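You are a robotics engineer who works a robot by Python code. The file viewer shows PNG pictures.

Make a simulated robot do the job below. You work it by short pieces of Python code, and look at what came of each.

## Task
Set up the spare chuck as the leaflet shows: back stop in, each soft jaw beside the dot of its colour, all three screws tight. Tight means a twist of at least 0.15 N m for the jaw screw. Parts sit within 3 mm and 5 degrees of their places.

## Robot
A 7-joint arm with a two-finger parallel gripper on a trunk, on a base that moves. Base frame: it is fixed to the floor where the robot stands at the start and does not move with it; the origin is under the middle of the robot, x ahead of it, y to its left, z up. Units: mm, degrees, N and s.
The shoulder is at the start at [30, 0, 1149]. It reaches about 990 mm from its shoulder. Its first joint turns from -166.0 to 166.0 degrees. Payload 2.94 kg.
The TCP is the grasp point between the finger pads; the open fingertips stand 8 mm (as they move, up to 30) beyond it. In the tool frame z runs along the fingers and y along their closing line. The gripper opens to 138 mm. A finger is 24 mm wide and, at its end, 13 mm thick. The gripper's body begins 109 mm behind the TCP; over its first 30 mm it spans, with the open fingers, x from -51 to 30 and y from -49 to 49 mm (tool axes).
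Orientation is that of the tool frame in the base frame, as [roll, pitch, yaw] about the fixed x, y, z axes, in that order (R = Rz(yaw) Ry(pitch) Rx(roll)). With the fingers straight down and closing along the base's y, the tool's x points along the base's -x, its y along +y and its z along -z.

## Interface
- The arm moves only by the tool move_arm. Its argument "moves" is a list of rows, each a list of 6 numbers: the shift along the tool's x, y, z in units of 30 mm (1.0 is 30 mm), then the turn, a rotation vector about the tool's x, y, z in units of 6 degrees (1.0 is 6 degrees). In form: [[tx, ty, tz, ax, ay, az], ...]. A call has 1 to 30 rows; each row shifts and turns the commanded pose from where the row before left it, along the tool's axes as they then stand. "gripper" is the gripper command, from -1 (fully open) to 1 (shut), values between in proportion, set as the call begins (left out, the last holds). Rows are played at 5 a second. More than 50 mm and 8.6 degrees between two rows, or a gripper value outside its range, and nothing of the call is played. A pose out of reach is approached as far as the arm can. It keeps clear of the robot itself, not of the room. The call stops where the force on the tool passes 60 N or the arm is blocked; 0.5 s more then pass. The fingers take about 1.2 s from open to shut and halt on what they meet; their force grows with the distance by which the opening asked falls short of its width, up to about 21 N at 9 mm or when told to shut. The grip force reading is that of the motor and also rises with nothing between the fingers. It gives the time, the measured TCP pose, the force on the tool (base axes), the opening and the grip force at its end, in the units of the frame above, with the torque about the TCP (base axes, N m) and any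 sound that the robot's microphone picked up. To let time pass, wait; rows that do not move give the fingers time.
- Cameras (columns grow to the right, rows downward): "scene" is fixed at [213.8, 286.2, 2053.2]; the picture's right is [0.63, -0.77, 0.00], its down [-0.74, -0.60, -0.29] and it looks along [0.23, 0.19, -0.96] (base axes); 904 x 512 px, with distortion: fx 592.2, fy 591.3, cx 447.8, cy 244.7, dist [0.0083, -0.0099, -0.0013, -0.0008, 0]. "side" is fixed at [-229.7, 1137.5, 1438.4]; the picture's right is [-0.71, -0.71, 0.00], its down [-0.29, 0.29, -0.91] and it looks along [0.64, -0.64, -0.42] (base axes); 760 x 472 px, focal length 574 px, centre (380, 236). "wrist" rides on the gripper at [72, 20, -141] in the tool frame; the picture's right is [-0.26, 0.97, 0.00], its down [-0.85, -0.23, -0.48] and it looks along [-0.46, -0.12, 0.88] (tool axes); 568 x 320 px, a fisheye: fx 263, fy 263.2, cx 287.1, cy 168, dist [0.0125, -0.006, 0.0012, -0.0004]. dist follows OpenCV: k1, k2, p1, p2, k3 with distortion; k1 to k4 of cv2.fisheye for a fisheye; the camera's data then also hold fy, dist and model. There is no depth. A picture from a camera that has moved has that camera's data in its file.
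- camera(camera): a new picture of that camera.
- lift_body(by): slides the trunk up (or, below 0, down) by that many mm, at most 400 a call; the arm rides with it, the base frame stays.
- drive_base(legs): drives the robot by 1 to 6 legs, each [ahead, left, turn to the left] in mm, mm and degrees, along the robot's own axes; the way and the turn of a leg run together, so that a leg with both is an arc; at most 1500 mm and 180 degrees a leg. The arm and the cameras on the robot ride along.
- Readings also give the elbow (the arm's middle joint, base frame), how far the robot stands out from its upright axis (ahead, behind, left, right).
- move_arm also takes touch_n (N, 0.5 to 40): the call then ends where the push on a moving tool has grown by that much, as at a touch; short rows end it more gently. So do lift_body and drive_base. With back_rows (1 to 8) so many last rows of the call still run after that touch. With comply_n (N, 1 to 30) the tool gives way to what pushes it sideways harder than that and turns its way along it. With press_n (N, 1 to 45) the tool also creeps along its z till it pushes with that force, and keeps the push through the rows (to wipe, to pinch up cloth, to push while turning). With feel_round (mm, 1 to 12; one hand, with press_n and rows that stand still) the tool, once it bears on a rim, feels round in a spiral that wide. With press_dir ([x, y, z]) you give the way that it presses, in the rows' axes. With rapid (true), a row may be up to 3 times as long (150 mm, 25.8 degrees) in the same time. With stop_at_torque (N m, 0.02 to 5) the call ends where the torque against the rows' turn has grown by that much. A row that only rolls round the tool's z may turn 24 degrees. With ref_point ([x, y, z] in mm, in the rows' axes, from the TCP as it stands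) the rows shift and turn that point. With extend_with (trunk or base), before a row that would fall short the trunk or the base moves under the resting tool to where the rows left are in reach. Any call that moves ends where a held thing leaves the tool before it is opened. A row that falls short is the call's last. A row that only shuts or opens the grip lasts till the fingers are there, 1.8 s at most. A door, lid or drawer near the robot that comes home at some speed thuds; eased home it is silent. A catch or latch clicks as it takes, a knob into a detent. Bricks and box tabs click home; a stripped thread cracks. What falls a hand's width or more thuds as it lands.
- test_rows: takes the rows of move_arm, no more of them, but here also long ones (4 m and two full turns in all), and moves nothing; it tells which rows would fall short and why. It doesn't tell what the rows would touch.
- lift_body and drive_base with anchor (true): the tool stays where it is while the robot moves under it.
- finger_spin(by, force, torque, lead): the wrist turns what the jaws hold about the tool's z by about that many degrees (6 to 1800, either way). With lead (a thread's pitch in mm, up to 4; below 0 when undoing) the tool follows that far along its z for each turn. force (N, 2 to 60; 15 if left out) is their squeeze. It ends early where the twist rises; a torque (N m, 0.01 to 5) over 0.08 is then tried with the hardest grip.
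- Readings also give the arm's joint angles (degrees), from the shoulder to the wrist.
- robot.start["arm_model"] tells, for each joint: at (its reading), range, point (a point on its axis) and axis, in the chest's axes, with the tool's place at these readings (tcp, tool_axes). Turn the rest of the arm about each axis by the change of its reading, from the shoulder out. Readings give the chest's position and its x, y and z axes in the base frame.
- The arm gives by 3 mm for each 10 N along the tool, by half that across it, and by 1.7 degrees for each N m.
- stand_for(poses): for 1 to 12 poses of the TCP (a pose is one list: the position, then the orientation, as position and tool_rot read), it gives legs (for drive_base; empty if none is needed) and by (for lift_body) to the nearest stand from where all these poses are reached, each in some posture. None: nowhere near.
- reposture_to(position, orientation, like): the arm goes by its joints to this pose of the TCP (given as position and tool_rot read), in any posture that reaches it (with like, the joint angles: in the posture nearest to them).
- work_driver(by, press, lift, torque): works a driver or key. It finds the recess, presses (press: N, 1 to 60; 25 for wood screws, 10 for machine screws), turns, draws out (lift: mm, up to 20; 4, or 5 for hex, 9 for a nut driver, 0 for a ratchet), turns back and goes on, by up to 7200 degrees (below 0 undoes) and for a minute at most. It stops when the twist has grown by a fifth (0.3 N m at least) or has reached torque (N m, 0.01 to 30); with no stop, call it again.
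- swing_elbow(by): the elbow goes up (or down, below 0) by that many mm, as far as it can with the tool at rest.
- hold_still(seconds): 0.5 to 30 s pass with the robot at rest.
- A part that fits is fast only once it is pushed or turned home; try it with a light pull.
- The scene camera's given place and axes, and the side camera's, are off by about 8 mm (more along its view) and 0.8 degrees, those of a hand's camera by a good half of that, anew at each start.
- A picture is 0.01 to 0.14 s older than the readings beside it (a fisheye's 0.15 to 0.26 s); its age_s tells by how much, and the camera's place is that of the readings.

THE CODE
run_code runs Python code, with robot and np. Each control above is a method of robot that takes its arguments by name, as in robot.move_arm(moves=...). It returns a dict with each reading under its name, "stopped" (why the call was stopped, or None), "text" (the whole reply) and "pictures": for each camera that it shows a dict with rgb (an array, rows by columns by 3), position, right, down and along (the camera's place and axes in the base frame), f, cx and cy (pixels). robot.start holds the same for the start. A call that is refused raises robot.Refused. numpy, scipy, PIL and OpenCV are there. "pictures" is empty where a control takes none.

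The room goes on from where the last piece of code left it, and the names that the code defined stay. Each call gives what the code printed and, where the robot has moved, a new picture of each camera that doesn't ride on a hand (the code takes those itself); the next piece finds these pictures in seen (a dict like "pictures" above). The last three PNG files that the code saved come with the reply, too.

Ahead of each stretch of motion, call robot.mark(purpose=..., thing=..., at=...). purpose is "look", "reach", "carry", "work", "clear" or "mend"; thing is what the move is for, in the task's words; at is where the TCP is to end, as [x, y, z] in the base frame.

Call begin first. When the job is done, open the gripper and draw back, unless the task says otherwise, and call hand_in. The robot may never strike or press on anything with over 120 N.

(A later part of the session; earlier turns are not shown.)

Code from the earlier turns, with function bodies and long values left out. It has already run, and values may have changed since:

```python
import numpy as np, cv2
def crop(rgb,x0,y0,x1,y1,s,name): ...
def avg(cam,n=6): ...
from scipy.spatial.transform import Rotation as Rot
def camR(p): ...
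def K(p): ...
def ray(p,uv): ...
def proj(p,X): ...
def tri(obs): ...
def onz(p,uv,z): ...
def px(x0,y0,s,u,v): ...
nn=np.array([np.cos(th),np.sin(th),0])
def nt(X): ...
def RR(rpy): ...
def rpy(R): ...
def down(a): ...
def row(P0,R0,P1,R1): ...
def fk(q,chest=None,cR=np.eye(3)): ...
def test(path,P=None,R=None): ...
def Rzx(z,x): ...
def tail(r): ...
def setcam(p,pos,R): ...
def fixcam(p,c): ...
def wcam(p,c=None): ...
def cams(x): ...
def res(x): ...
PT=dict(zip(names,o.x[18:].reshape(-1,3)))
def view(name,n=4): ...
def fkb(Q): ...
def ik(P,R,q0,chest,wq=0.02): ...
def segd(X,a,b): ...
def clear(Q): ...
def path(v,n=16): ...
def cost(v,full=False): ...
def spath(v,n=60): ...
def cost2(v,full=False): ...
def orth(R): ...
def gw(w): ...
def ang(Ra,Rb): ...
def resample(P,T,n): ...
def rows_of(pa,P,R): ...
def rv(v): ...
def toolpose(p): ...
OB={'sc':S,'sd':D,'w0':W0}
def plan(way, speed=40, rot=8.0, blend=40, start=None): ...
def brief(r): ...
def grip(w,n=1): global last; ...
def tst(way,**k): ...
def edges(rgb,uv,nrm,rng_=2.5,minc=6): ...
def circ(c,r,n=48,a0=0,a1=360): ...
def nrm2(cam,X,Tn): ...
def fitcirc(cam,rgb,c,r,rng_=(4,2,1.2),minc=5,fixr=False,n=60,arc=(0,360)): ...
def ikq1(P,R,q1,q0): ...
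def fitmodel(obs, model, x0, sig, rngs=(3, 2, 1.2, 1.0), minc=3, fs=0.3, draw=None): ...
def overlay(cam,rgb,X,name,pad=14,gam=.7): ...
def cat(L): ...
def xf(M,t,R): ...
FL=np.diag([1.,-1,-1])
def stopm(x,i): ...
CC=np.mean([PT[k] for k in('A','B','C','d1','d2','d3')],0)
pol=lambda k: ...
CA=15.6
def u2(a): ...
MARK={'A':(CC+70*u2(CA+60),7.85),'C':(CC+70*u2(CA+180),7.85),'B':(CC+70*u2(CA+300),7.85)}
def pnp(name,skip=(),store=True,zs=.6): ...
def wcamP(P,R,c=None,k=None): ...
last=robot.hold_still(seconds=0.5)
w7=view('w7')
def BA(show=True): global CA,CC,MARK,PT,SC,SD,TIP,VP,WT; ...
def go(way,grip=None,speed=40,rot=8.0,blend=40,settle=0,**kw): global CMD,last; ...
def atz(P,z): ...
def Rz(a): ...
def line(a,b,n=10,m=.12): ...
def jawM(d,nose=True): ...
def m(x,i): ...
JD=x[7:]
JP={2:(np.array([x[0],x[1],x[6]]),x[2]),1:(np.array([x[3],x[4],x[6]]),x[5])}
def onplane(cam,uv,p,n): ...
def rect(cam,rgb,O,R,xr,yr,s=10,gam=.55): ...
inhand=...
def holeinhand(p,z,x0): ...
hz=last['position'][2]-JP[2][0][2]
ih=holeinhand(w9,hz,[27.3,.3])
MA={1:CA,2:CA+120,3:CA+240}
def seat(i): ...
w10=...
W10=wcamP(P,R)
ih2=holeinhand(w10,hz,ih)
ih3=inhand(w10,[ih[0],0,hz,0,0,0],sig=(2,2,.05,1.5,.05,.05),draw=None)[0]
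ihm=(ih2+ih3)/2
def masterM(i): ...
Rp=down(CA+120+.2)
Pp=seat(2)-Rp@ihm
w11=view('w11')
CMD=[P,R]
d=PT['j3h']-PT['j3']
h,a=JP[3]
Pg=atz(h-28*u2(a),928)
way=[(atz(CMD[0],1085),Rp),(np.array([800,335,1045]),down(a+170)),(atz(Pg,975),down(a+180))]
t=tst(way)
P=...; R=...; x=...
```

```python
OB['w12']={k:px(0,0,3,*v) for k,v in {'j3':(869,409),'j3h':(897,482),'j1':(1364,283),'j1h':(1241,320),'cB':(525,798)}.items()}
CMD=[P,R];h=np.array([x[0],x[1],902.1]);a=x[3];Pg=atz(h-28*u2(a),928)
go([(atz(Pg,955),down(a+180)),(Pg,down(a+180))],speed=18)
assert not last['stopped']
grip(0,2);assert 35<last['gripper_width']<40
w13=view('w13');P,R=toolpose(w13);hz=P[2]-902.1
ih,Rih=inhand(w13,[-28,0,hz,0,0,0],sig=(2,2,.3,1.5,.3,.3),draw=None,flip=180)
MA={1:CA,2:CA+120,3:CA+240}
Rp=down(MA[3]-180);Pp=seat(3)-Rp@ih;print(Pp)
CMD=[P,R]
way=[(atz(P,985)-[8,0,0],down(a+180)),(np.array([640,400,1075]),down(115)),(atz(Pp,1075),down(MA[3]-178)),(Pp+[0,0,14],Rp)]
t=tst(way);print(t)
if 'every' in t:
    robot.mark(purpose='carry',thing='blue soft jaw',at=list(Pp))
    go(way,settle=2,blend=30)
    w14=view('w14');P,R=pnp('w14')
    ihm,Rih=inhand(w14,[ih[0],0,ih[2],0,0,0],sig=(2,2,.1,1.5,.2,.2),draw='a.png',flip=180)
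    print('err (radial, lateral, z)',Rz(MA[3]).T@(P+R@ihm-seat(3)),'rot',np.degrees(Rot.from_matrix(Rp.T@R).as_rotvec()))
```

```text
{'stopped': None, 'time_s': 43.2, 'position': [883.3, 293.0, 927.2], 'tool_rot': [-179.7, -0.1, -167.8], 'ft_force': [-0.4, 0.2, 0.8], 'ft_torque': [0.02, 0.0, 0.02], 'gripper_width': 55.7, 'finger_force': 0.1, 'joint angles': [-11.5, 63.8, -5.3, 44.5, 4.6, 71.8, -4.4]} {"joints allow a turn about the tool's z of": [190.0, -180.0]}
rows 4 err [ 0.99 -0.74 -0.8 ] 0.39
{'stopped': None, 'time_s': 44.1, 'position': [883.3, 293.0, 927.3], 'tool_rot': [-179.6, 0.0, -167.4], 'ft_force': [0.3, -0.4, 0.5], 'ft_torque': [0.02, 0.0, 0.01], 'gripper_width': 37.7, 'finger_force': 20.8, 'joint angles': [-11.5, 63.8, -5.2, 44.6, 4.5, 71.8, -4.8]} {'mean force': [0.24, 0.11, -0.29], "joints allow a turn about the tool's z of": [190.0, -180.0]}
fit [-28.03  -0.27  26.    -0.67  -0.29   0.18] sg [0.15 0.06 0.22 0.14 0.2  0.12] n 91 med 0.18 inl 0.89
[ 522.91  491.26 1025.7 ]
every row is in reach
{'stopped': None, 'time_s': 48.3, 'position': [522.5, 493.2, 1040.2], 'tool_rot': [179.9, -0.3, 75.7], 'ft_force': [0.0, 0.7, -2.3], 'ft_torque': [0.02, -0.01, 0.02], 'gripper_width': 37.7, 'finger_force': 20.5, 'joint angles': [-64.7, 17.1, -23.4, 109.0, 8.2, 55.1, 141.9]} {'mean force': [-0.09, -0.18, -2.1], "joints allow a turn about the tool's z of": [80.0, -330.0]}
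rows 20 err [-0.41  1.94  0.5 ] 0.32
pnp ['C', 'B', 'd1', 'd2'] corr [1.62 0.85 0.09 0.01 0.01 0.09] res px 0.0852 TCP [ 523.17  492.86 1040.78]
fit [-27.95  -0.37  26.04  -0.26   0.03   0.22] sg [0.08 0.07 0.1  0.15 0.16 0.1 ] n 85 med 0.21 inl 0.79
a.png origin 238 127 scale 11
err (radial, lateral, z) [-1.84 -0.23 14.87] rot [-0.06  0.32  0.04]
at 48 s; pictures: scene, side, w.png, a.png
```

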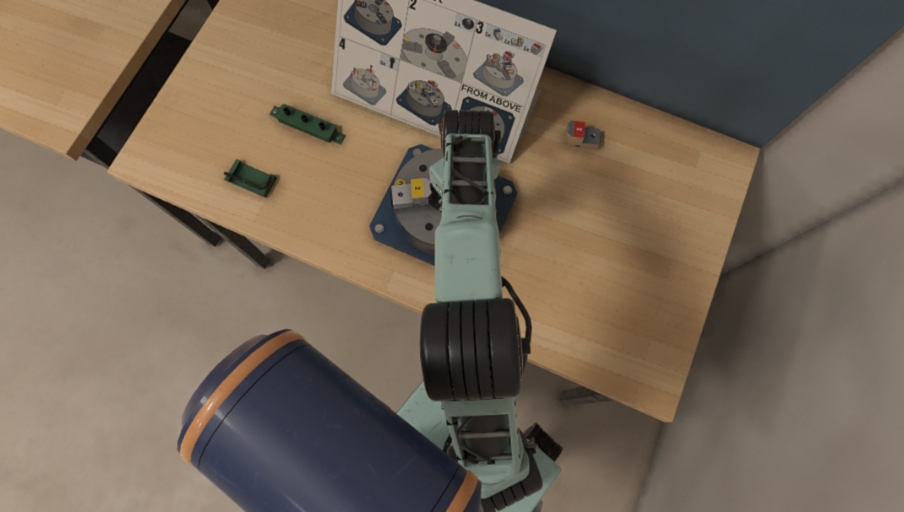

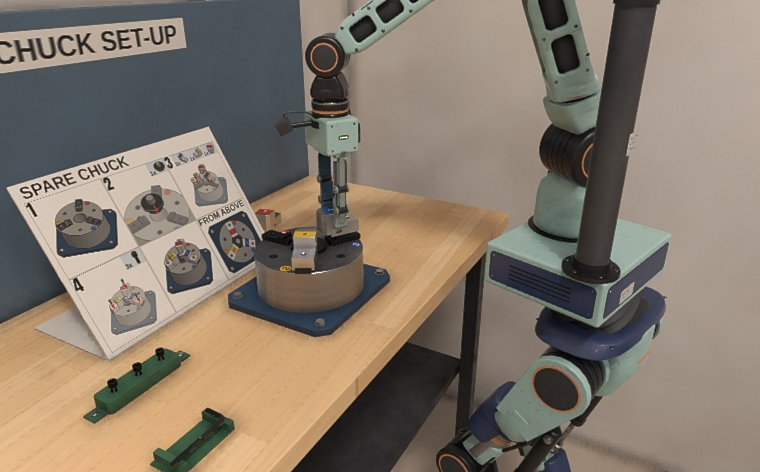

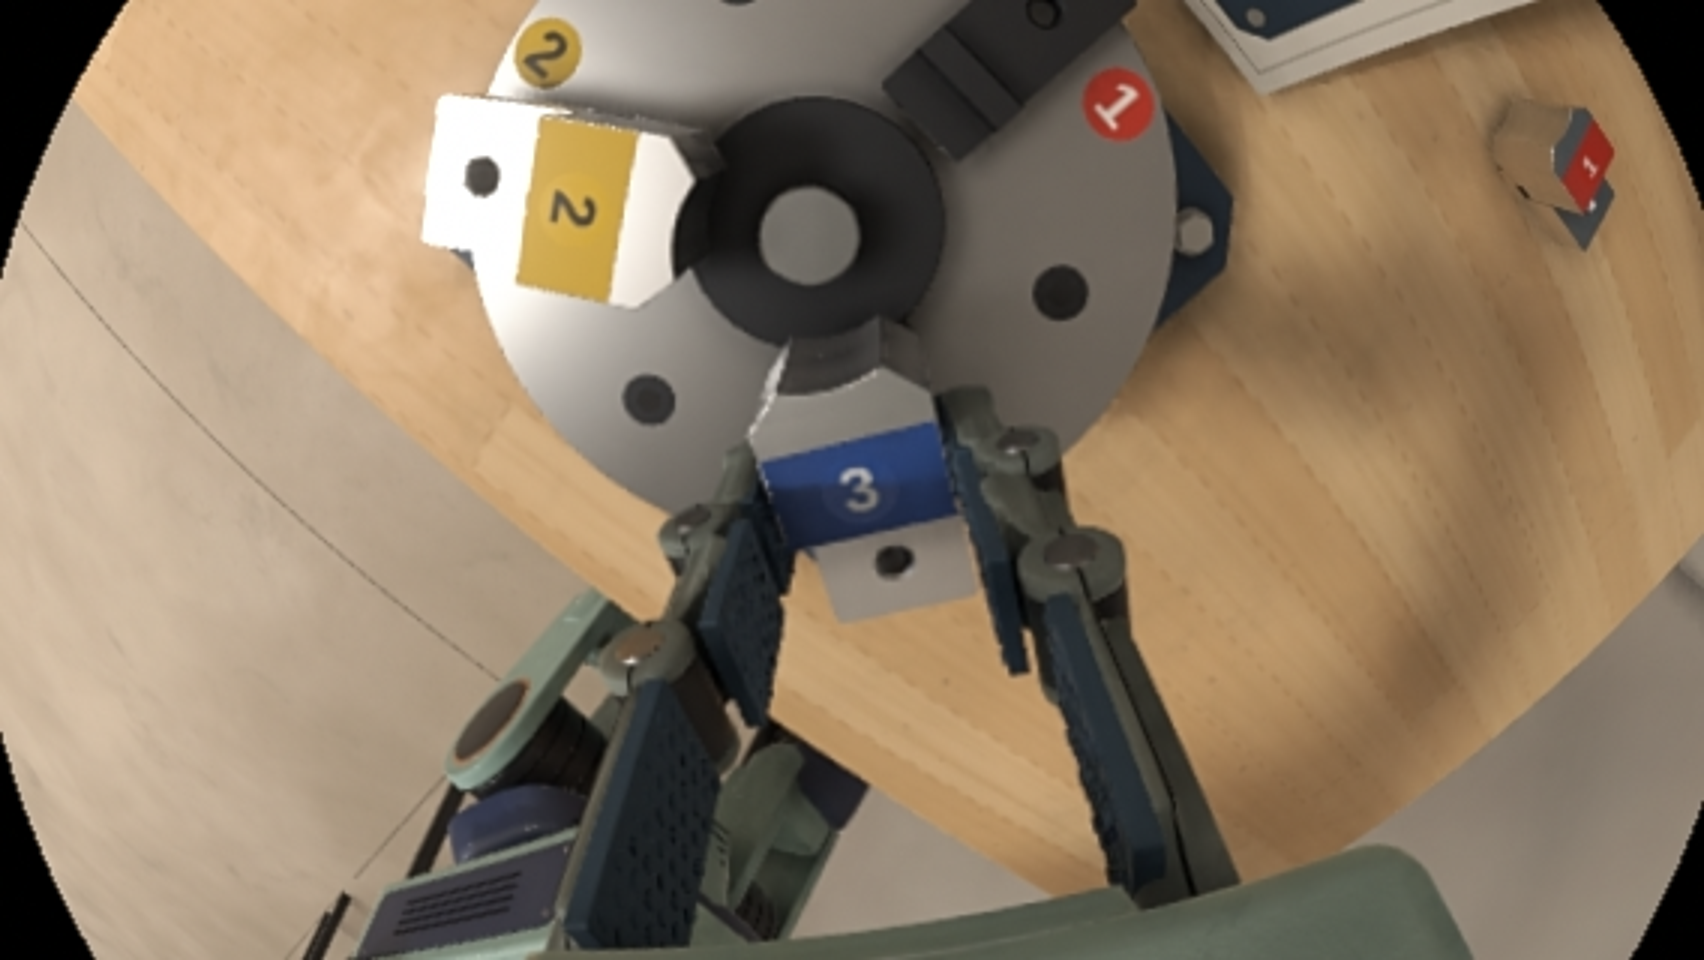

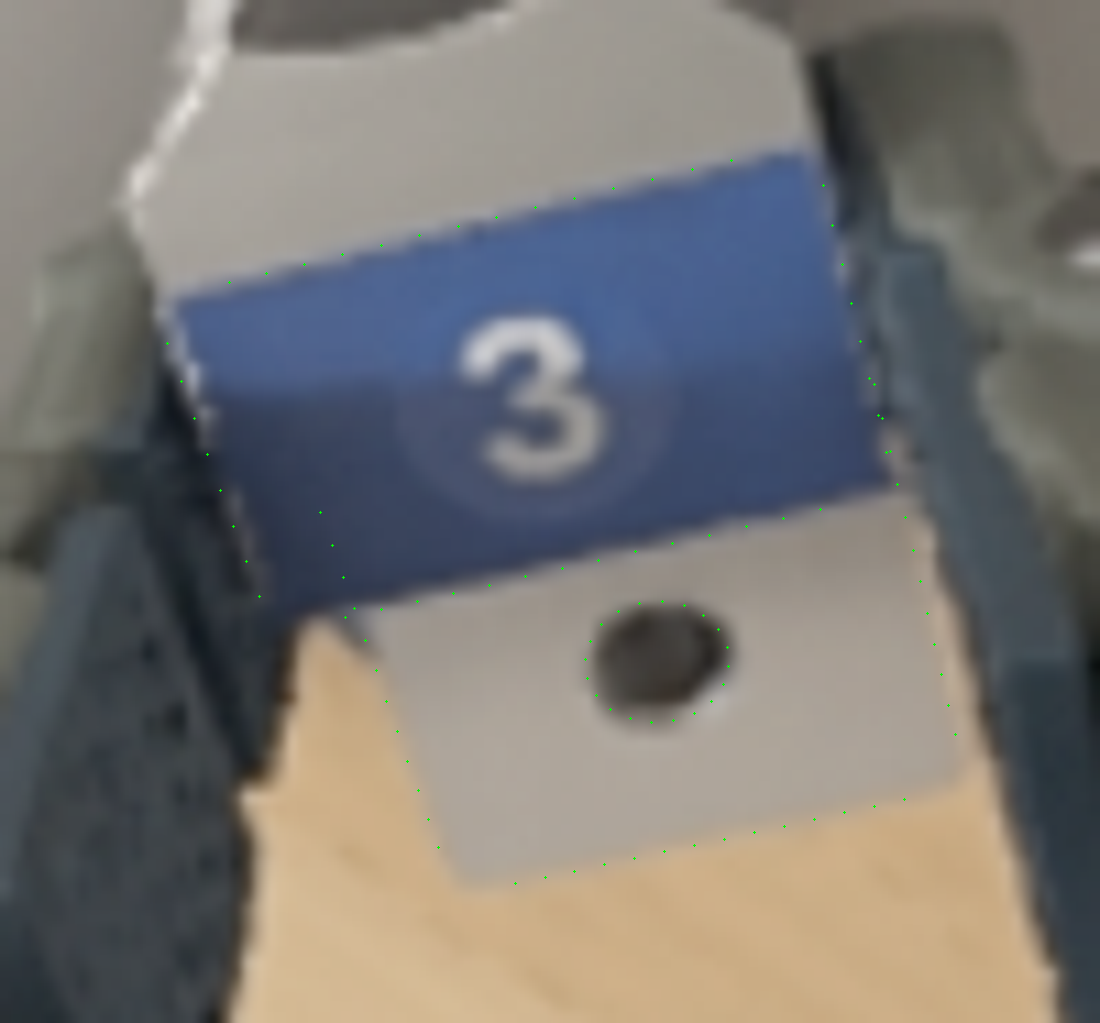

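```python
OB['w14'].update({k:px(0,0,3,*v) for k,v in {'h1':(1044,11),'bfr':(1196,231),'j1':(1590,167),'lBR':(1257,93)}.items()})
BA(['j1','j1h'])
MA={1:CA,2:CA+120,3:CA+240}
P,R=VP['w14'];W14=wcamP(P,R)
def seatfit(cam,rgb,i,draw=None,zs=1):
    return fitmodel([(cam,rgb)],lambda x,k:xf(jawM(JD),seat(i)+Rz(MA[i])@x[:3],Rz(MA[i]+x[3])),[0,0,0,0],[2,2,zs,3],rngs=(2,1.2,1),draw=[draw])
seatfit(W14,w14['rgb'],2)
print('stop',fitcirc(W14,w14['rgb'],CC+[0,0,6],34,rng_=(2,1)),fitcirc(W14,w14['rgb'],CC+[0,0,22],12,rng_=(2,1)),CC)
ihm,Rih=inhand(w14,[ih[0],0,25.7,0,0,0],sig=(2,2,.1,1.5,.2,.2),draw=None,flip=180)
print('err',Rz(MA[3]).T@(P+R@ihm-seat(3)))
CMD=[P,R];Rp=down(MA[3]-180+.15);Pp=seat(3)-Rp@ihm;print(Pp)
go([(Pp+[0,0,10],Rp),(Pp+[0,0,-4],Rp)],speed=2.5,blend=.5,touch_n=8)
w15=view('w15');P,R=pnp('w15',store=False);print('err',Rz(MA[3]).T@(P+R@ihm-seat(3)));seatfit(wcamP(P,R),w15['rgb'],3)
```

```text
w [ 4.78  0.86 -0.51  0.11 -0.13 -0.19] sig [0.35 0.36 1.14 0.07 0.07 0.08] rms 0.7551280906070038 {50: np.float64(28.974640661058334), 56: np.float64(27.908311274805442), 138: np.float64(7.815171979137104)}
sc  0.38 [('cB', 0.8), ('lBR', 1.2)]
sd  0.35 []
w0 [ 0.16  0.13  0.18  0.07 -0.06 -0.02] 0.5 [('cR', 1.3), ('knob', 1.4), ('r1', 0.8)]
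w1 [-0.84 -1.5   0.31 -0.02  0.01  0.08] 0.39 [('h2', 1.1), ('r1', 1.1)]
w2 [ 0.11  0.14 -0.36  0.02  0.39  0.05] 0.21 []
w5 [ 0.08 -0.28 -0.16  0.11  0.1  -0.09] 0.2 []
w3 [-2.11  0.36  0.39  0.05  0.06  0.01] 0.16 []
w4 [ 0.26 -0.06 -1.09 -0.01 -0.08  0.14] 0.29 []
w6 [-0.16 -0.42  2.93  0.14  0.02 -0.23] 0.23 []
w7 [ 0.16 -0.34 -0.04 -0.06 -0.02 -0.11] 0.23 [('j3', 1.0)]
w8 [-0.05  0.2   0.01 -0.03 -0.02  0.05] 0.2 []
w10 [-0.54  0.29 -0.11  0.04  0.    0.  ] 0.12 []
w12 [-0.14 -0.26  0.   -0.05  0.03  0.  ] 0.27 []
w14 [1.13 0.46 0.05 0.01 0.03 0.07] 0.16 []
j1 [842.97 432.51 924.7 ] [0.52 0.52 1.25]
j1h [860.82 404.61 902.39] [0.59 0.59 1.34]
chuck [535.58 543.51 971.92] 15.727191998813396 69.86743572589498 87.81073536634979 -21.336060708505084
fit [-0.15  0.2  -0.08 -0.04] sg [0.12 0.07 0.28 0.14] n 93 med 0.21 inl 0.81
stop (array([535.91, 543.18, 977.92]), np.float64(34.14), 40, 0.1) (array([535.76, 543.29, 993.92]), np.float64(11.87), 60, 0.09) [535.58 543.51 971.92]
fit [-27.62  -0.27  25.75  -0.26   0.03   0.24] sg [0.08 0.07 0.1  0.15 0.16 0.1 ] n 84 med 0.22 inl 0.8
err [-1.89 -0.2  14.9 ]
[ 522.37  490.75 1025.67]
{'stopped': "stopped in row 9: the force on the tool changed by as much as was asked; the commanded pose now lies on the row's line, as far along as the tool got", 'time_s': 50.9, 'position': [522.9, 491.1, 1024.5], 'tool_rot': [-179.8, 0.1, 75.7], 'ft_force': [-1.0, -0.1, -0.3], 'ft_torque': [0.05, 0.0, 0.02], 'gripper_width': 37.7, 'finger_force': 20.7, 'joint angles': [-64.0, 18.7, -22.9, 109.8, 9.1, 53.4, 141.0]} {"joints allow a turn about the tool's z of": [80.0, -360.0], 'stopped in row 9': "the force on the tool changed by as much as was asked; the commanded pose now lies on the row's line, as far along as the tool got"}
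rows 9 err [0.53 0.35 2.83] 0.29
pnp ['C', 'B', 'd1', 'd2'] corr [-0.78 -0.15  0.5   0.06  0.04 -0.06] res px 0.0744 TCP [ 522.42  491.14 1025.3 ]
err [-0.38 -0.22 -0.35]
fit [ 0.51 -0.49 -1.75 -0.15] sg [0.16 0.09 0.28 0.15] n 85 med 0.2 inl 0.85
at 51 s; pictures: scene, side, w.png
```

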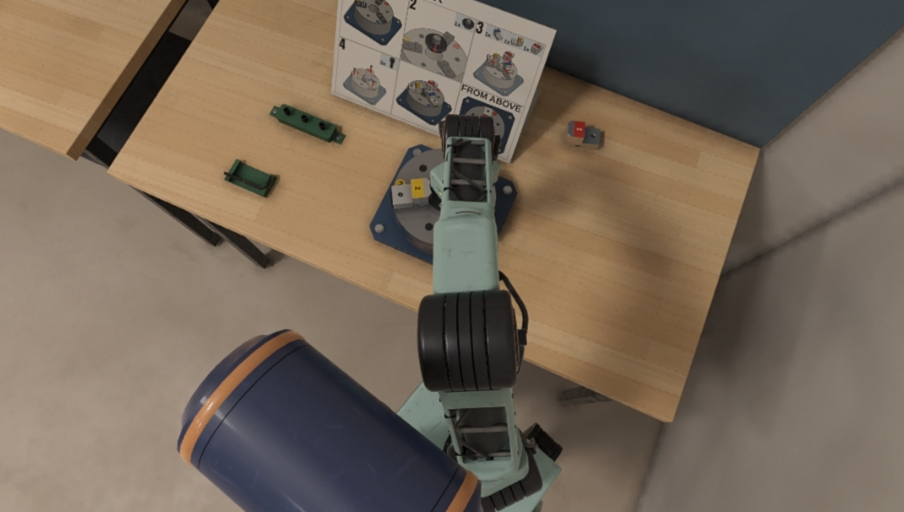

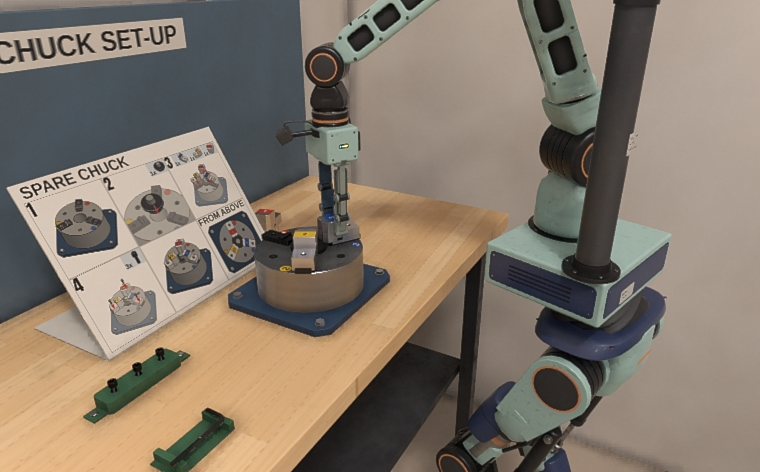

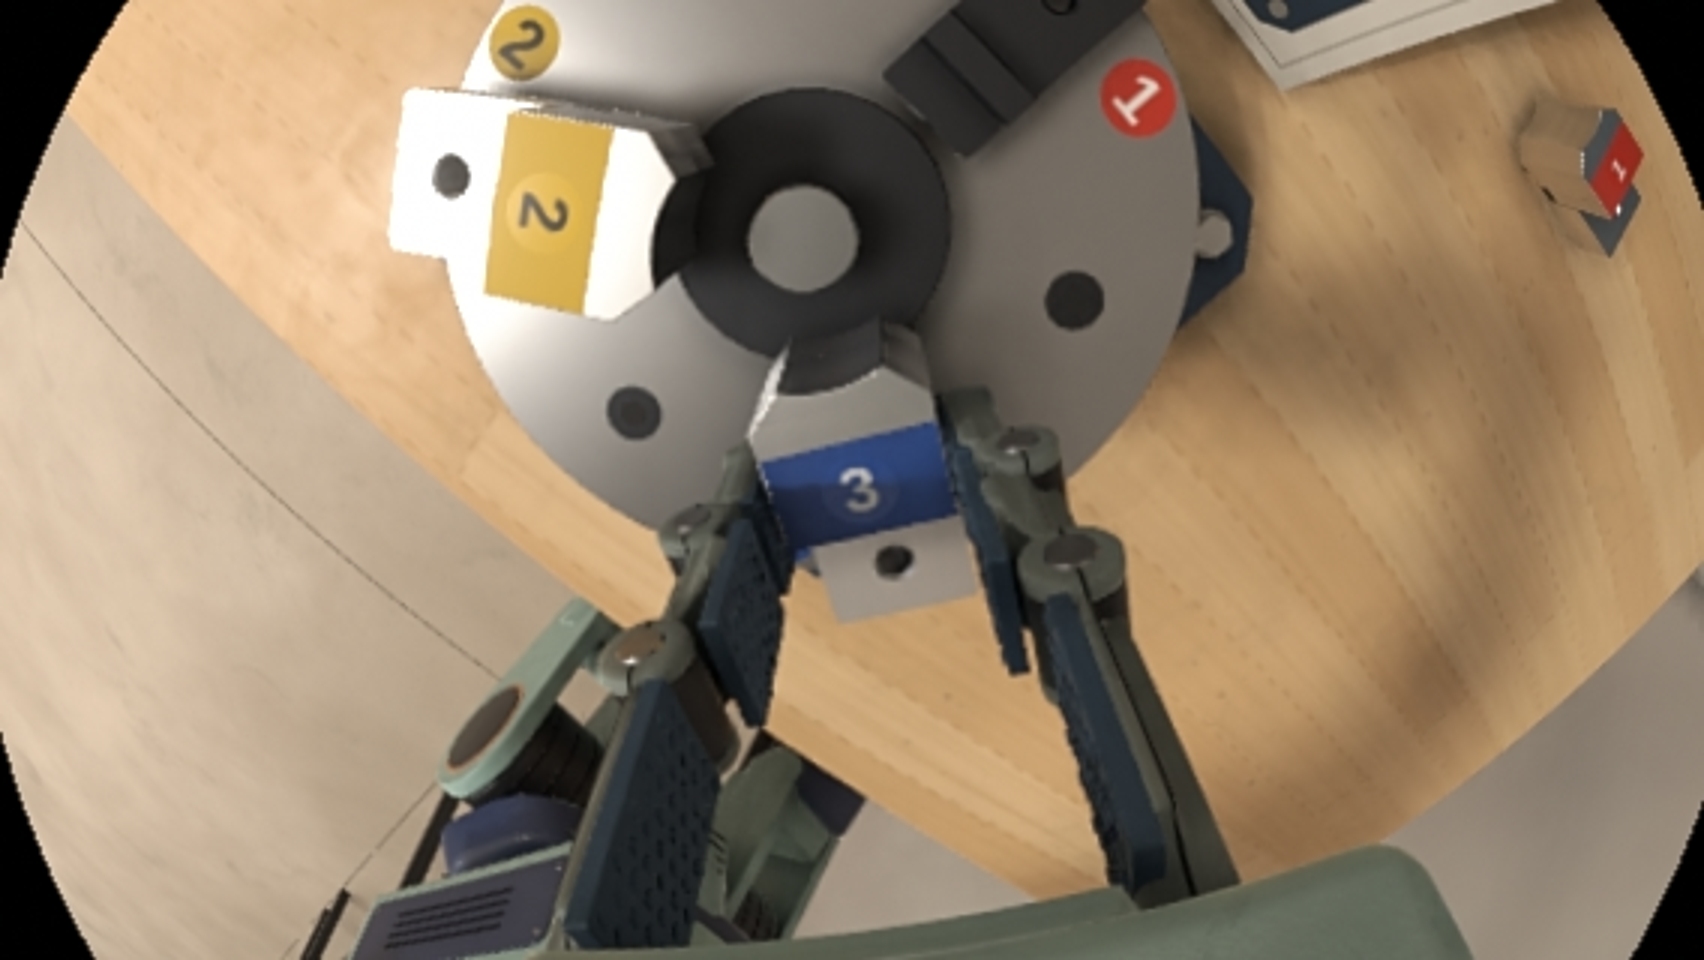

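```python
CMD=[P,R]
h,a=PT['j1h'].copy(),301.8;Pg=atz(h-28*u2(a),928)
way=[(atz(CMD[0],1085),Rp),(np.array([745,420,1062]),down(240)),(atz(Pg,1020),down(a-4)),(atz(Pg,975),down(a))]
t=tst(way);print(t)
if 'every' in t:
    robot.mark(purpose='clear',thing='blue soft jaw',at=list(way[0][0]))
    grip(56)
    robot.mark(purpose='reach',thing='red soft jaw',at=list(Pg))
    go(way,settle=2,blend=28,rot=8.3)
    w16=view('w16');P,R=toolpose(w16);W16=wcamP(P,R)
    x=fitmodel([(W16,w16['rgb'])],lambda x,i:xf(jawM(JD),x[:3],Rz(x[3])),[*h,a],[3,3,.2,4],rngs=(3,2,1.2,1))
```

```text
every row is in reach
{'stopped': None, 'time_s': 51.4, 'position': [522.9, 491.0, 1024.5], 'tool_rot': [-179.8, 0.1, 75.7], 'ft_force': [-1.2, 0.3, -0.2], 'ft_torque': [-0.02, 0.01, 0.02], 'gripper_width': 55.5, 'finger_force': 0.0, 'joint angles': [-64.0, 18.7, -22.9, 109.9, 9.1, 53.4, 141.0]} {'mean force': [0.15, -0.69, -0.14], "joints allow a turn about the tool's z of": [80.0, -360.0]}
Traceback (most recent call last):
  File "code43", line 10, in <module>
    go(way,settle=2,blend=28,rot=8.3)
    ~~^^^^^^^^^^^^^^^^^^^^^^^^^^^^^^^
  File "code33", line 7, in go
    last=robot.move_arm(moves=rows[i:i+30],**kw)
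Refused: row 3 steps farther than a row can; nothing moved
at 51 s; pictures: scene, side
```

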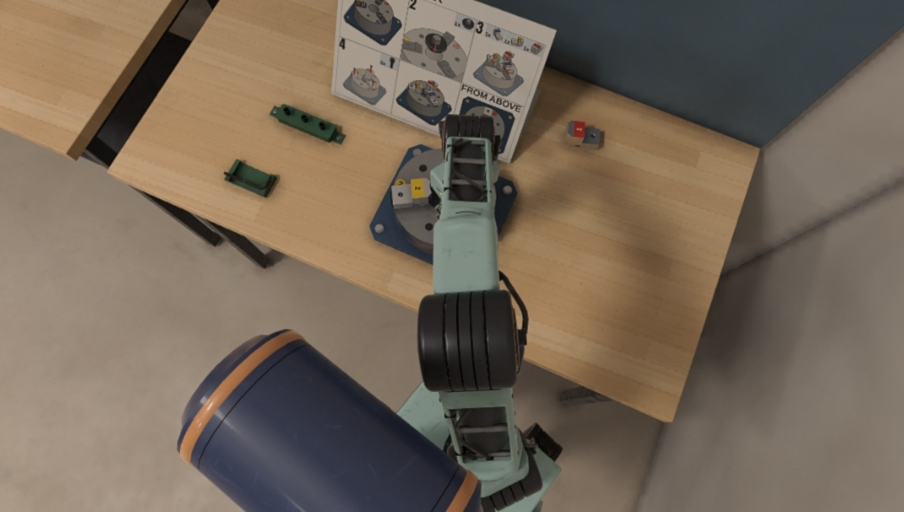

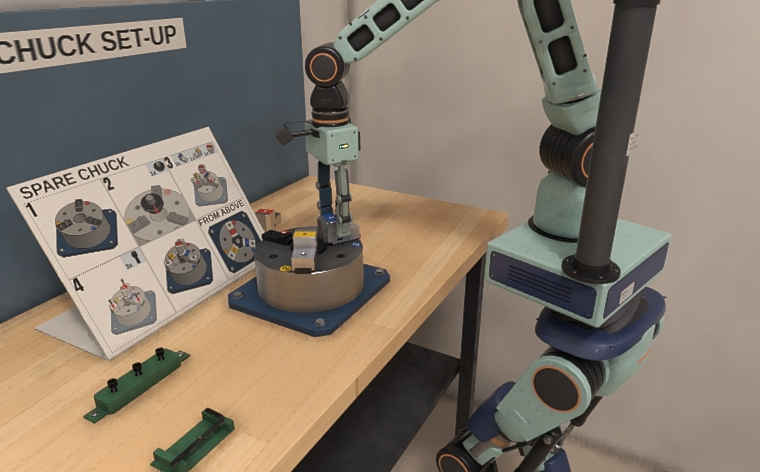

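```python
def plan(way,speed=40,rot=8.0,blend=40,start=None):
    st=CMD if start is None else start
    Ps=[np.array(st[0],float)]+[np.array(w[0],float) for w in way];Rs=[st[1]]+[w[1] for w in way]
    P=[];T=[]
    L=[max(np.linalg.norm(Ps[i+1]-Ps[i]),ang(Rs[i],Rs[i+1])*speed/rot,1e-3) for i in range(len(way))]
    def mix(p1,t1,p2,t2,u): return p1+(p2-p1)*u,t1@Rot.from_rotvec(u*Rot.from_matrix(t1.T@t2).as_rotvec()).as_matrix()
    def at(i,s): return mix(Ps[i],Rs[i],Ps[i+1],Rs[i+1],s)
    b=[0]+[min(blend,L[i]*.45,L[i+1]*.45) for i in range(len(way)-1)]+[0]
    for i in range(len(way)):
        for s in np.linspace(b[i]/L[i],1-b[i+1]/L[i],20): p,t=at(i,s);P.append(p);T.append(t)
        if i<len(way)-1:
            for u in np.linspace(0,1,30)[1:-1]:
                p,t=mix(*at(i,1-b[i+1]/L[i]*(1-u)),*at(i+1,b[i+1]/L[i+1]*u),u);P.append(p);T.append(t)
    d=np.array([max(np.linalg.norm(P[i+1]-P[i])/speed,ang(T[i],T[i+1])/rot,1e-9) for i in range(len(P)-1)]);s=np.r_[0,np.cumsum(d)]
    n=int(np.ceil(s[-1]+1)) if s[-1]>1 else 1
    w=np.ones(n)
    if n>2: w[0]=w[-1]=.5
    pa=[]
    for v in np.cumsum(w)/w.sum()*s[-1]:
        i=min(np.searchsorted(s,v)-1,len(d)-1);pa.append(mix(P[i],T[i],P[i+1],T[i+1],(v-s[i])/d[i]))
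    pa[-1]=(Ps[-1],Rs[-1]);return pa
way=[(atz(CMD[0],1085),Rp),(np.array([745,420,1062]),down(240)),(atz(Pg,990),down(a))]
print(len(plan(way,45,8.5,28)));t=tst(way);print(t)
if 'every' in t:
    go(way,settle=30-len(plan(way,45,8.5,28)),blend=28,rot=8.5,speed=45)
    w16=view('w16');P,R=toolpose(w16);W16=wcamP(P,R)
    x=fitmodel([(W16,w16['rgb'])],lambda x,i:xf(jawM(JD),x[:3],Rz(x[3])),[*h,a],[3,3,.2,4],rngs=(3,2,1.2,1))
```

```text
29
every row is in reach
{'stopped': None, 'time_s': 57.6, 'position': [846.9, 427.7, 989.6], 'tool_rot': [179.8, -0.2, -58.0], 'ft_force': [0.3, 0.8, -0.5], 'ft_torque': [-0.03, 0.01, -0.01], 'gripper_width': 55.5, 'finger_force': 0.1, 'joint angles': [-16.7, 61.5, 13.4, 39.7, -12.1, 79.9, -96.6]} {"joints allow a turn about the tool's z of": [280.0, -80.0]}
rows 30 err [ 0.84 -0.71 -0.4 ] 0.35
fit [862.03 403.62 902.34 303.17] sg [0.07 0.09 0.19 0.16] n 80 med 0.2 inl 0.82
at 58 s; pictures: scene, side, w.png
```

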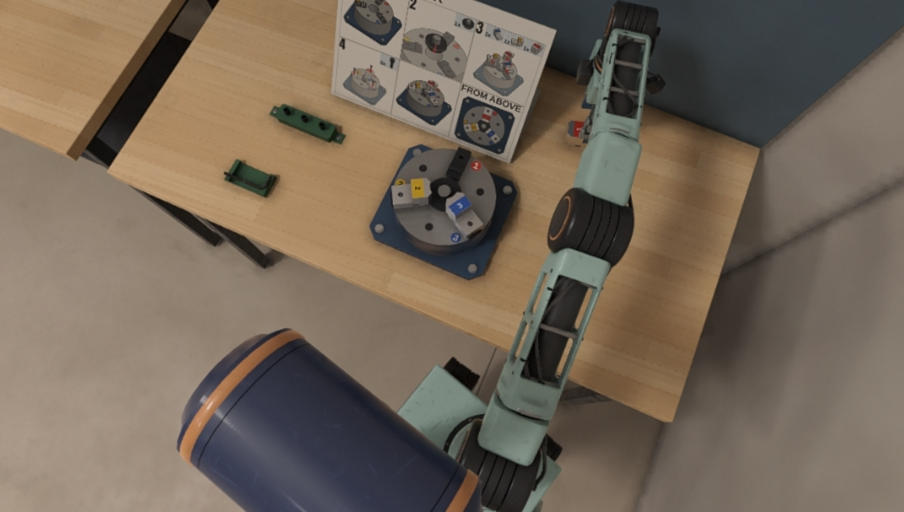

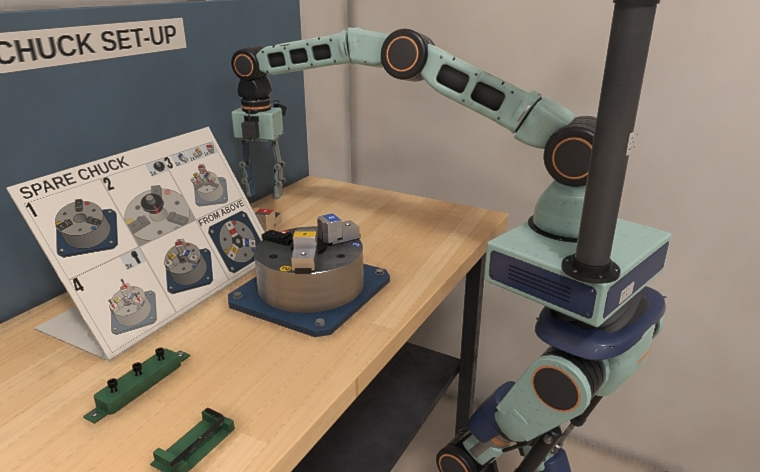

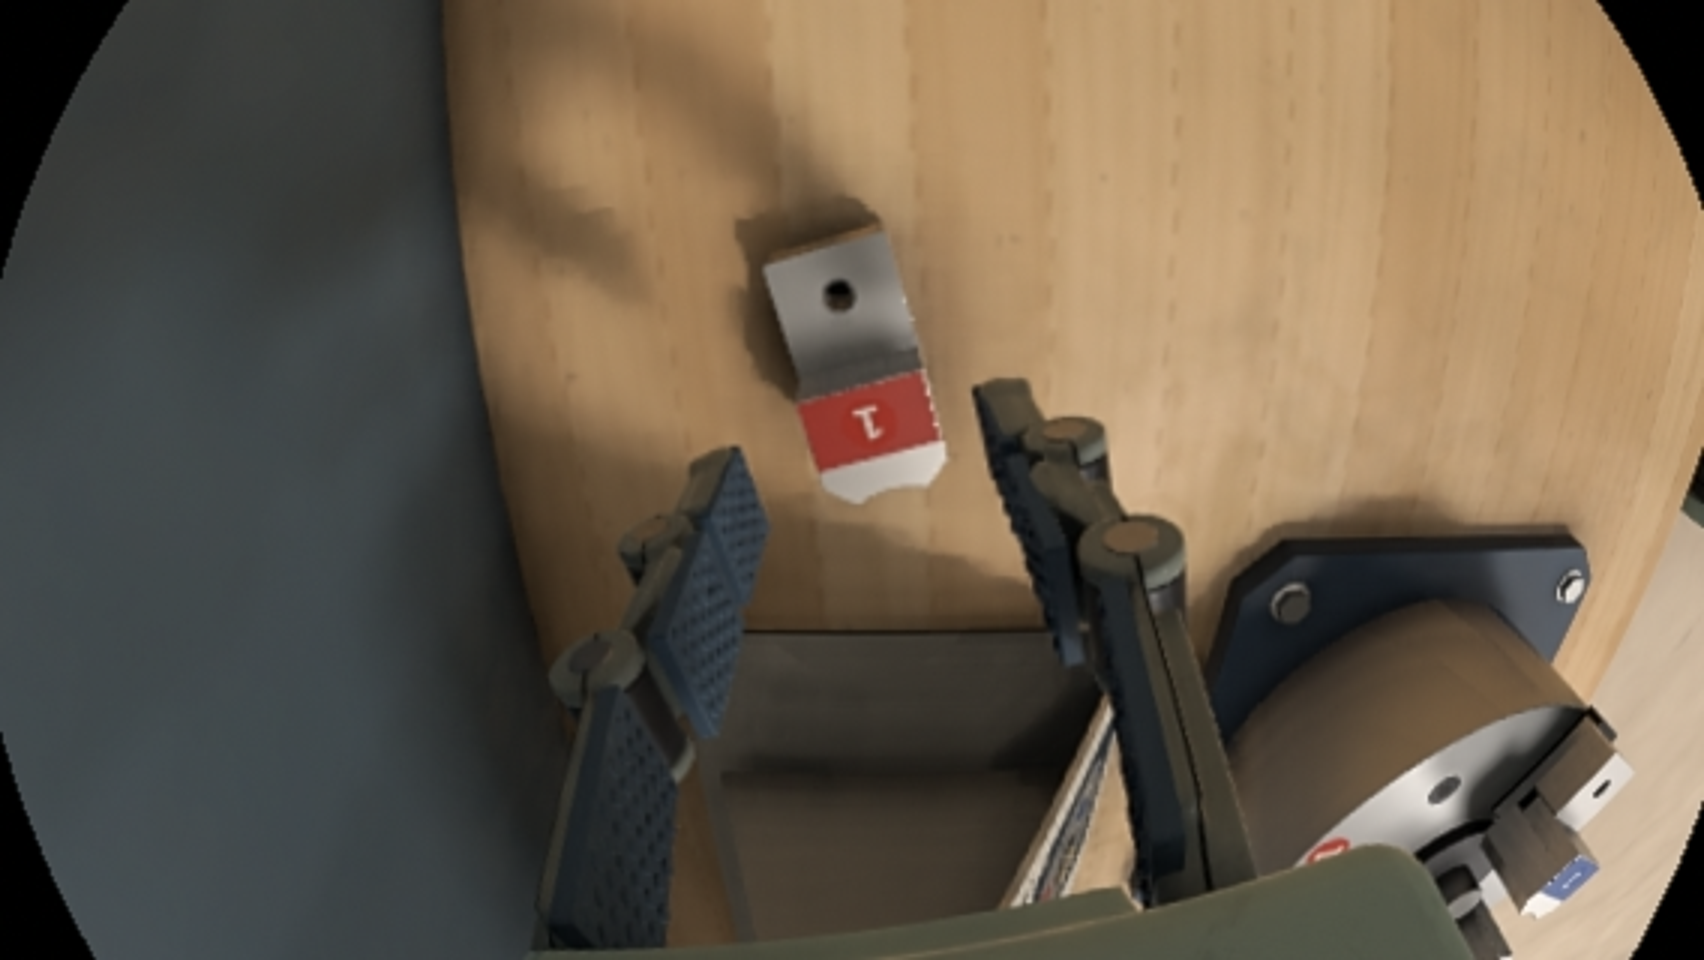

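```python
CMD=[P,R];h=np.array([x[0]-.4,x[1]+.4,902.3]);a=x[3]-.3;Pg=atz(h-28*u2(a),928)
go([(atz(Pg,958),down(a)),(Pg,down(a))],speed=20)
assert not last['stopped']
grip(0,2);assert 35<last['gripper_width']<40
w17=view('w17');P,R=toolpose(w17);hz=P[2]-902.3
ih,Rih=inhand(w17,[28,0,hz,0,0,0],sig=(2,2,.3,1.5,.3,.3),draw=None)
Rp=down(MA[1]);Pp=seat(1)-Rp@ih;print(Pp,hz)
CMD=[P,R]
way=[(atz(P,985)-8*nn,down(a)),(np.array([700,415,1078]),down(345)),(atz(Pp,1080),down(MA[1]-1)),(Pp+[0,0,14],Rp)]
t=tst(way);print(t)
if 'every' in t:
    robot.mark(purpose='carry',thing='red soft jaw',at=list(Pp))
    go(way,settle=2,blend=25)
    w18=view('w18');P,R=pnp('w18')
    ihm,Rih=inhand(w18,[ih[0],0,(ih[2]+hz)/2,0,0,0],sig=(2,2,.1,1.5,.2,.2),draw='a.png');ih2=holeinhand(w18,ihm[2],ihm);ihm=(ihm+ih2)/2
    print('err (radial, lateral, z)',Rz(MA[1]).T@(P+R@ihm-seat(1)),'rot',np.degrees(Rot.from_matrix(Rp.T@R).as_rotvec()))
```

```text
{'stopped': None, 'time_s': 59.0, 'position': [846.1, 427.7, 928.4], 'tool_rot': [-179.6, -0.2, -57.6], 'ft_force': [0.6, -0.2, 0.7], 'ft_torque': [-0.03, 0.01, 0.04], 'gripper_width': 55.5, 'finger_force': 0.1, 'joint angles': [-16.1, 63.8, 13.2, 45.4, -12.6, 71.4, -96.4]} {"joints allow a turn about the tool's z of": [290.0, -80.0]}
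rows 5 err [-0.33  0.16  0.4 ] 0.65
{'stopped': None, 'time_s': 60.0, 'position': [845.8, 427.7, 928.6], 'tool_rot': [-179.5, -0.2, -57.2], 'ft_force': [-0.3, -0.1, -0.2], 'ft_torque': [0.02, 0.0, 0.03], 'gripper_width': 38.3, 'finger_force': 20.8, 'joint angles': [-16.1, 63.7, 13.3, 45.6, -12.7, 71.2, -96.7]} {'mean force': [-0.22, 0.03, 0.16], "joints allow a turn about the tool's z of": [290.0, -80.0]}
fit [27.61  0.45 25.74 -0.38  0.31  0.24] sg [0.13 0.07 0.22 0.21 0.26 0.24] n 78 med 0.29 inl 0.73
[ 587.81  558.68 1025.66] 25.983663914971885
every row is in reach
{'stopped': None, 'time_s': 63.2, 'position': [587.9, 560.0, 1040.0], 'tool_rot': [-179.8, 0.6, 15.8], 'ft_force': [0.3, 0.2, -1.5], 'ft_torque': [-0.01, -0.02, 0.0], 'gripper_width': 38.3, 'finger_force': 20.5, 'joint angles': [-20.9, 34.0, 34.6, 87.6, -20.0, 65.0, -136.3]} {'mean force': [0.27, -0.11, -2.45], "joints allow a turn about the tool's z of": [360.0, -60.0]}
rows 15 err [0.09 1.32 0.34] 0.64
pnp ['C', 'B', 'd1'] corr [ 0.52  0.18 -0.19  0.01  0.   -0.08] res px 0.041999999999999996 TCP [ 588.64  560.33 1040.1 ]
fit [26.79  0.5  25.89 -0.64  0.06 -0.15] sg [0.06 0.05 0.09 0.17 0.18 0.19] n 87 med 0.23 inl 0.84
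a.png origin 232 77 scale 8
hole [27.43  0.88 25.89] 4.58 57 0.16
err (radial, lateral, z) [ 0.51  1.28 14.04] rot [ 0.24 -0.53 -0.11]
at 63 s; pictures: scene, side, w.png, a.png
```

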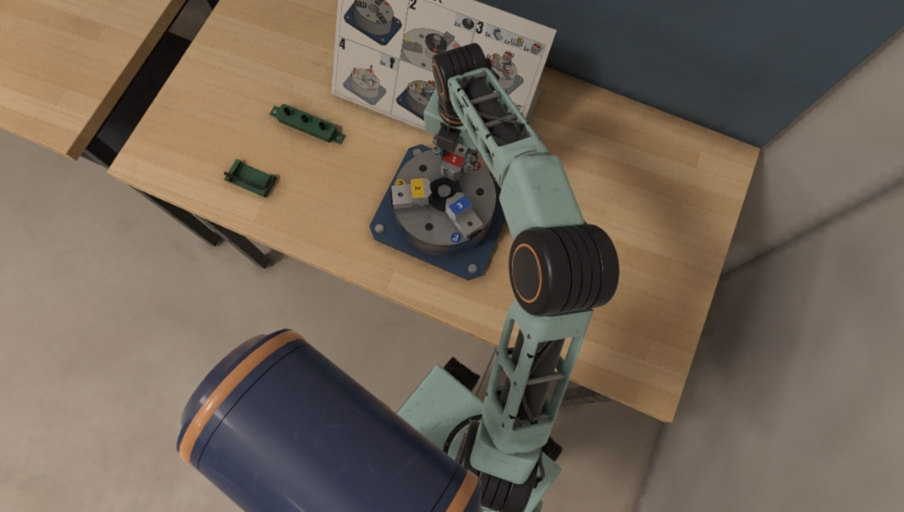

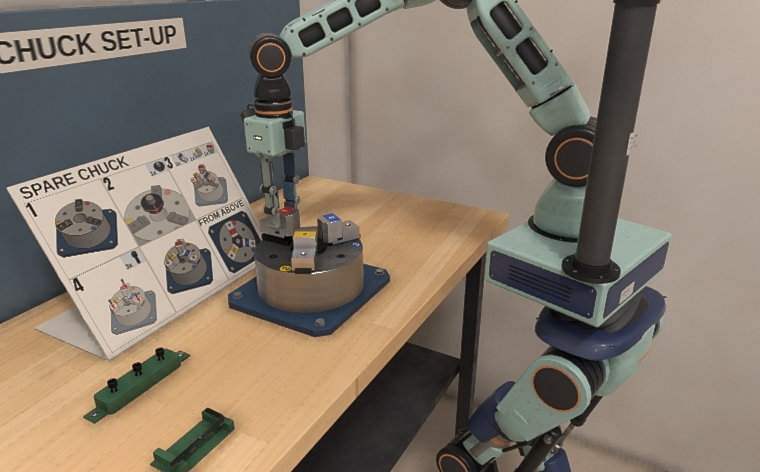

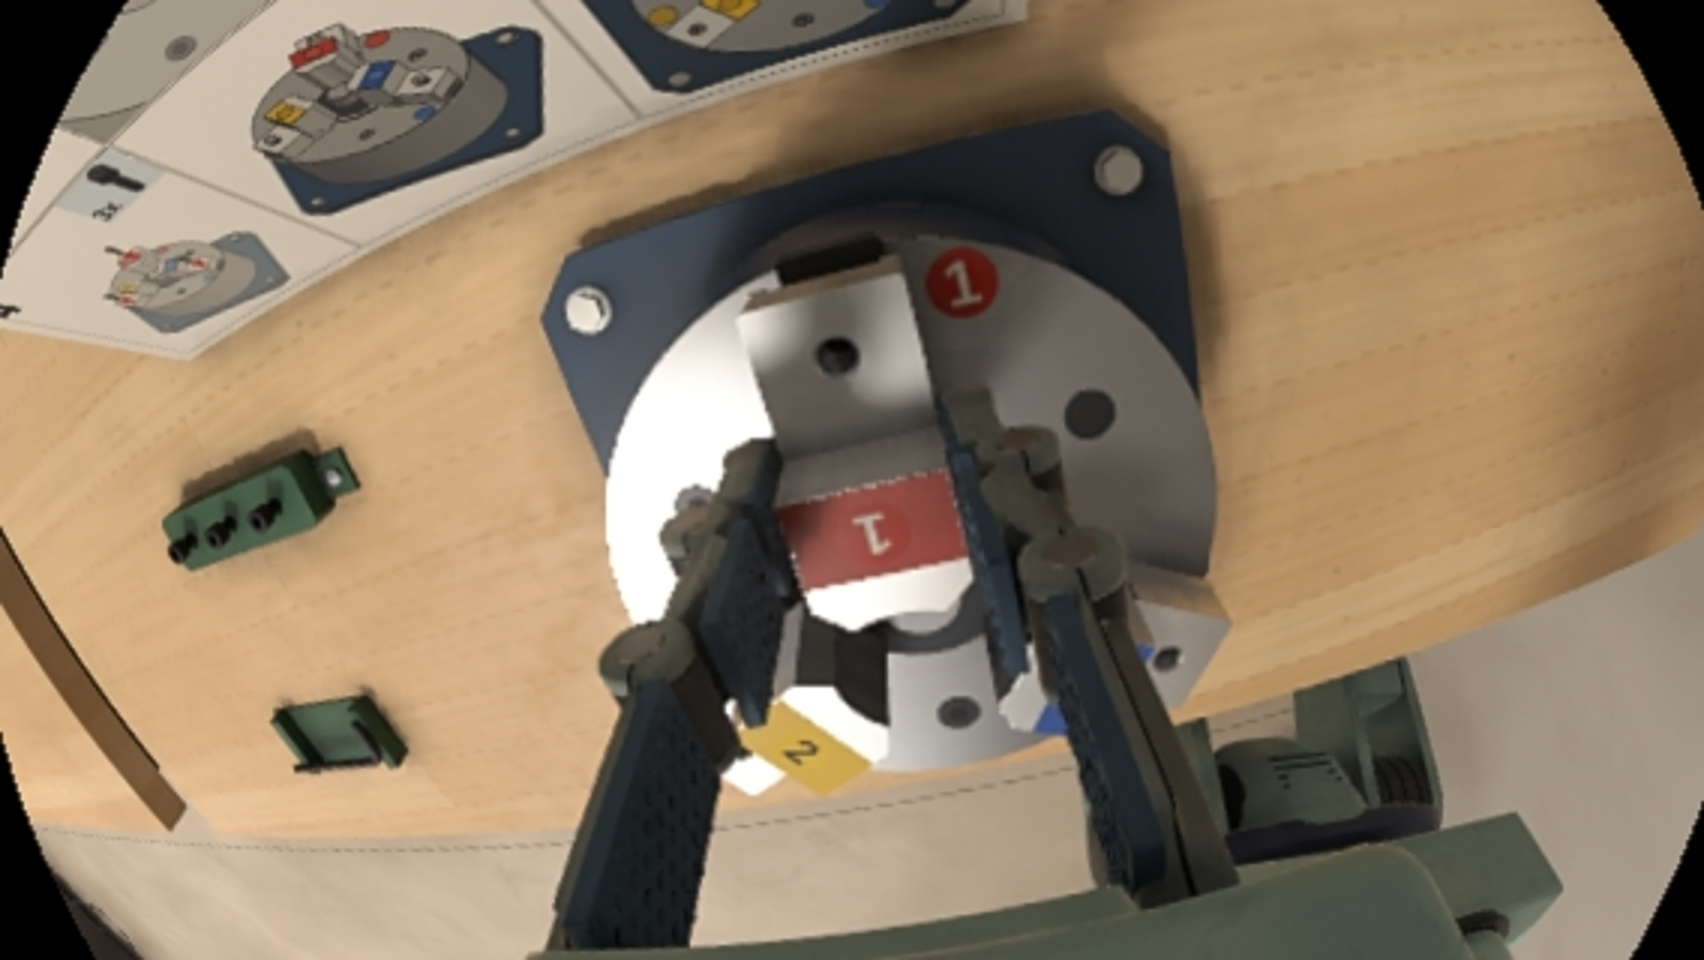

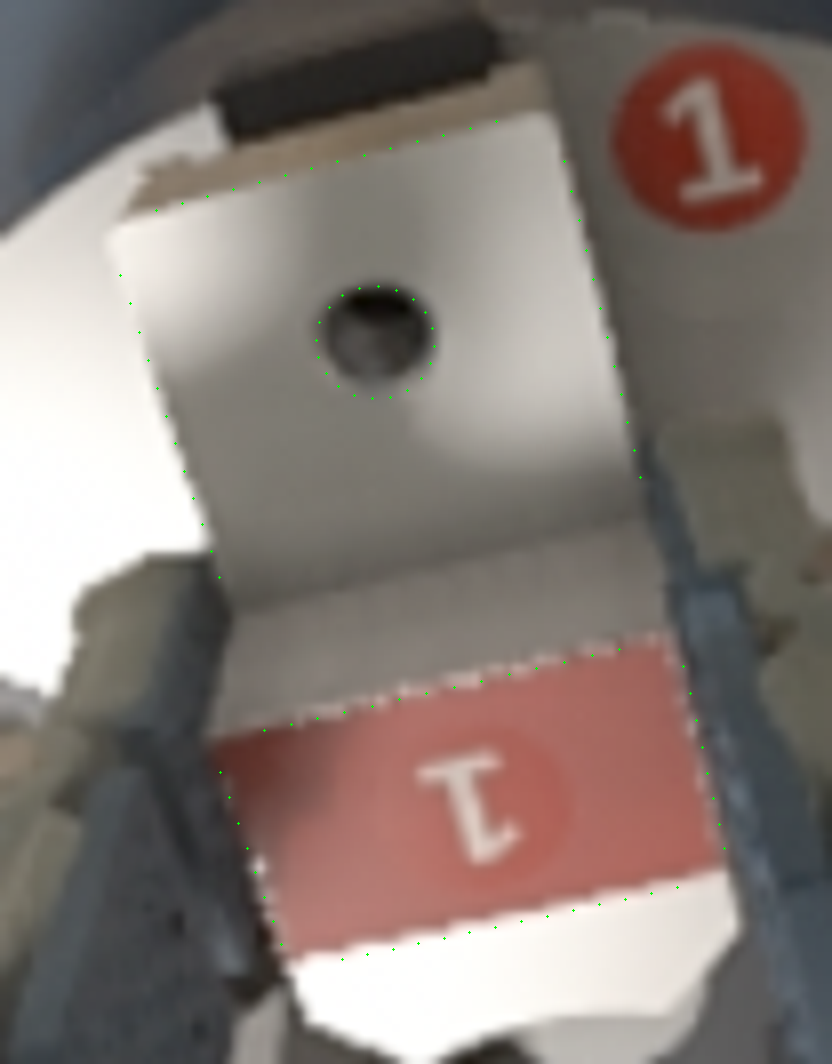

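```python
OB['w18'].update({k:px(0,0,3,*v) for k,v in {'bfl':(584,311),'bfr':(1121,171),'r2':(333,479),'s3':(259,518),'s2':(215,536),'s1':(178,551),'lBL':(190,361),'lBR':(1026,20)}.items()})
CMD=[P,R];Rp=down(MA[1]+.15)@rv([0,-.1,0]);Pp=seat(1)-Rp@ihm;print(Pp)
go([(Pp+[0,0,10],Rp),(Pp+[0,0,-4],Rp)],speed=2.5,blend=.5,touch_n=8)
w19=view('w19');P,R=pnp('w19',store=False);print('err',Rz(MA[1]).T@(P+R@ihm-seat(1)));seatfit(wcamP(P,R),w19['rgb'],1)
BA(['s1','s2','s3','r1','r2','ktip','kshort'])
crop(w18['rgb'],45,140,145,265,9,'a.png');crop(w7['rgb'],472,98,560,145,14,'b.png')
```

```text
[ 588.29  558.99 1025.85]
{'stopped': None, 'time_s': 65.1, 'position': [588.2, 558.3, 1025.7], 'tool_rot': [-179.9, -0.1, 15.7], 'ft_force': [-0.1, -0.3, 4.3], 'ft_torque': [0.09, 0.13, 0.01], 'gripper_width': 38.3, 'finger_force': 21.2, 'joint angles': [-21.1, 34.5, 34.0, 89.4, -21.0, 62.4, -135.5]} {"joints allow a turn about the tool's z of": [360.0, -60.0]}
rows 9 err [-0.09 -0.69  3.85] 0.29
pnp ['C', 'B', 'd1'] corr [-0.51 -0.24  0.07 -0.01 -0.   -0.02] res px 0.036 TCP [ 588.4   558.52 1026.2 ]
err [ 0.11 -0.51  0.49]
fit [-0.46 -0.23 -0.8  -0.53] sg [0.08 0.06 0.21 0.14] n 91 med 0.27 inl 0.75
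w [ 4.81  0.89 -0.47  0.1  -0.13 -0.22] sig [0.33 0.32 1.14 0.07 0.06 0.07] rms 0.7593457639728837 {50: np.float64(29.002560605496175), 56: np.float64(27.988813216905875), 138: np.float64(7.808157082541783)}
sc  0.37 [('cB', 0.9), ('lBR', 1.1)]
sd  0.36 []
w0 [ 0.14  0.1   0.25  0.07 -0.07 -0.  ] 0.49 [('cR', 1.2), ('knob', 1.3), ('r1', 0.8)]
w1 [-0.85 -1.56  0.34 -0.04  0.01  0.1 ] 0.38 [('h2', 1.1), ('r1', 1.0)]
w2 [ 0.1   0.12 -0.29  0.01  0.39  0.07] 0.21 []
w5 [ 0.06 -0.25 -0.14  0.1   0.1  -0.07] 0.19 []
w3 [-2.11  0.33  0.47  0.04  0.06  0.02] 0.16 []
w4 [ 0.25 -0.05 -1.02 -0.01 -0.08  0.16] 0.29 []
w6 [-0.16 -0.42  2.96  0.14  0.03 -0.2 ] 0.26 []
w7 [ 0.15 -0.36 -0.02 -0.06 -0.01 -0.08] 0.26 [('j3', 1.0), ('lBL', 0.8)]
w8 [-0.16  0.22 -0.01 -0.04 -0.02  0.05] 0.23 []
w10 [-0.58  0.23 -0.06  0.01  0.01  0.02] 0.09 []
w12 [-0.19 -0.23  0.03 -0.05  0.03  0.01] 0.29 []
w14 [1.05 0.45 0.07 0.01 0.   0.1 ] 0.21 []
w18 [ 0.22  0.05 -0.22  0.06  0.03 -0.14] 0.32 []
kshort [360.02 864.06 898.67] [1.   0.82 1.52]
ktip [304.16 942.44 899.26] [0.93 0.86 1.51]
r1 [475.12 970.51 885.7 ] [1.12 0.83 1.38]
r2 [517.42 821.94 885.75] [0.64 0.71 1.37]
s1 [486.39 935.93 914.45] [0.78 0.78 1.3 ]
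s2 [497.95 895.59 914.47] [0.75 0.74 1.3 ]
s3 [509.46 855.57 914.48] [0.68 0.7  1.3 ]
chuck [535.52 543.5  971.97] 15.73110981873061 69.84654849307678 87.77244121315903 -21.333551640490814
at 65 s; pictures: scene, side, w.png, a.png, b.png
```

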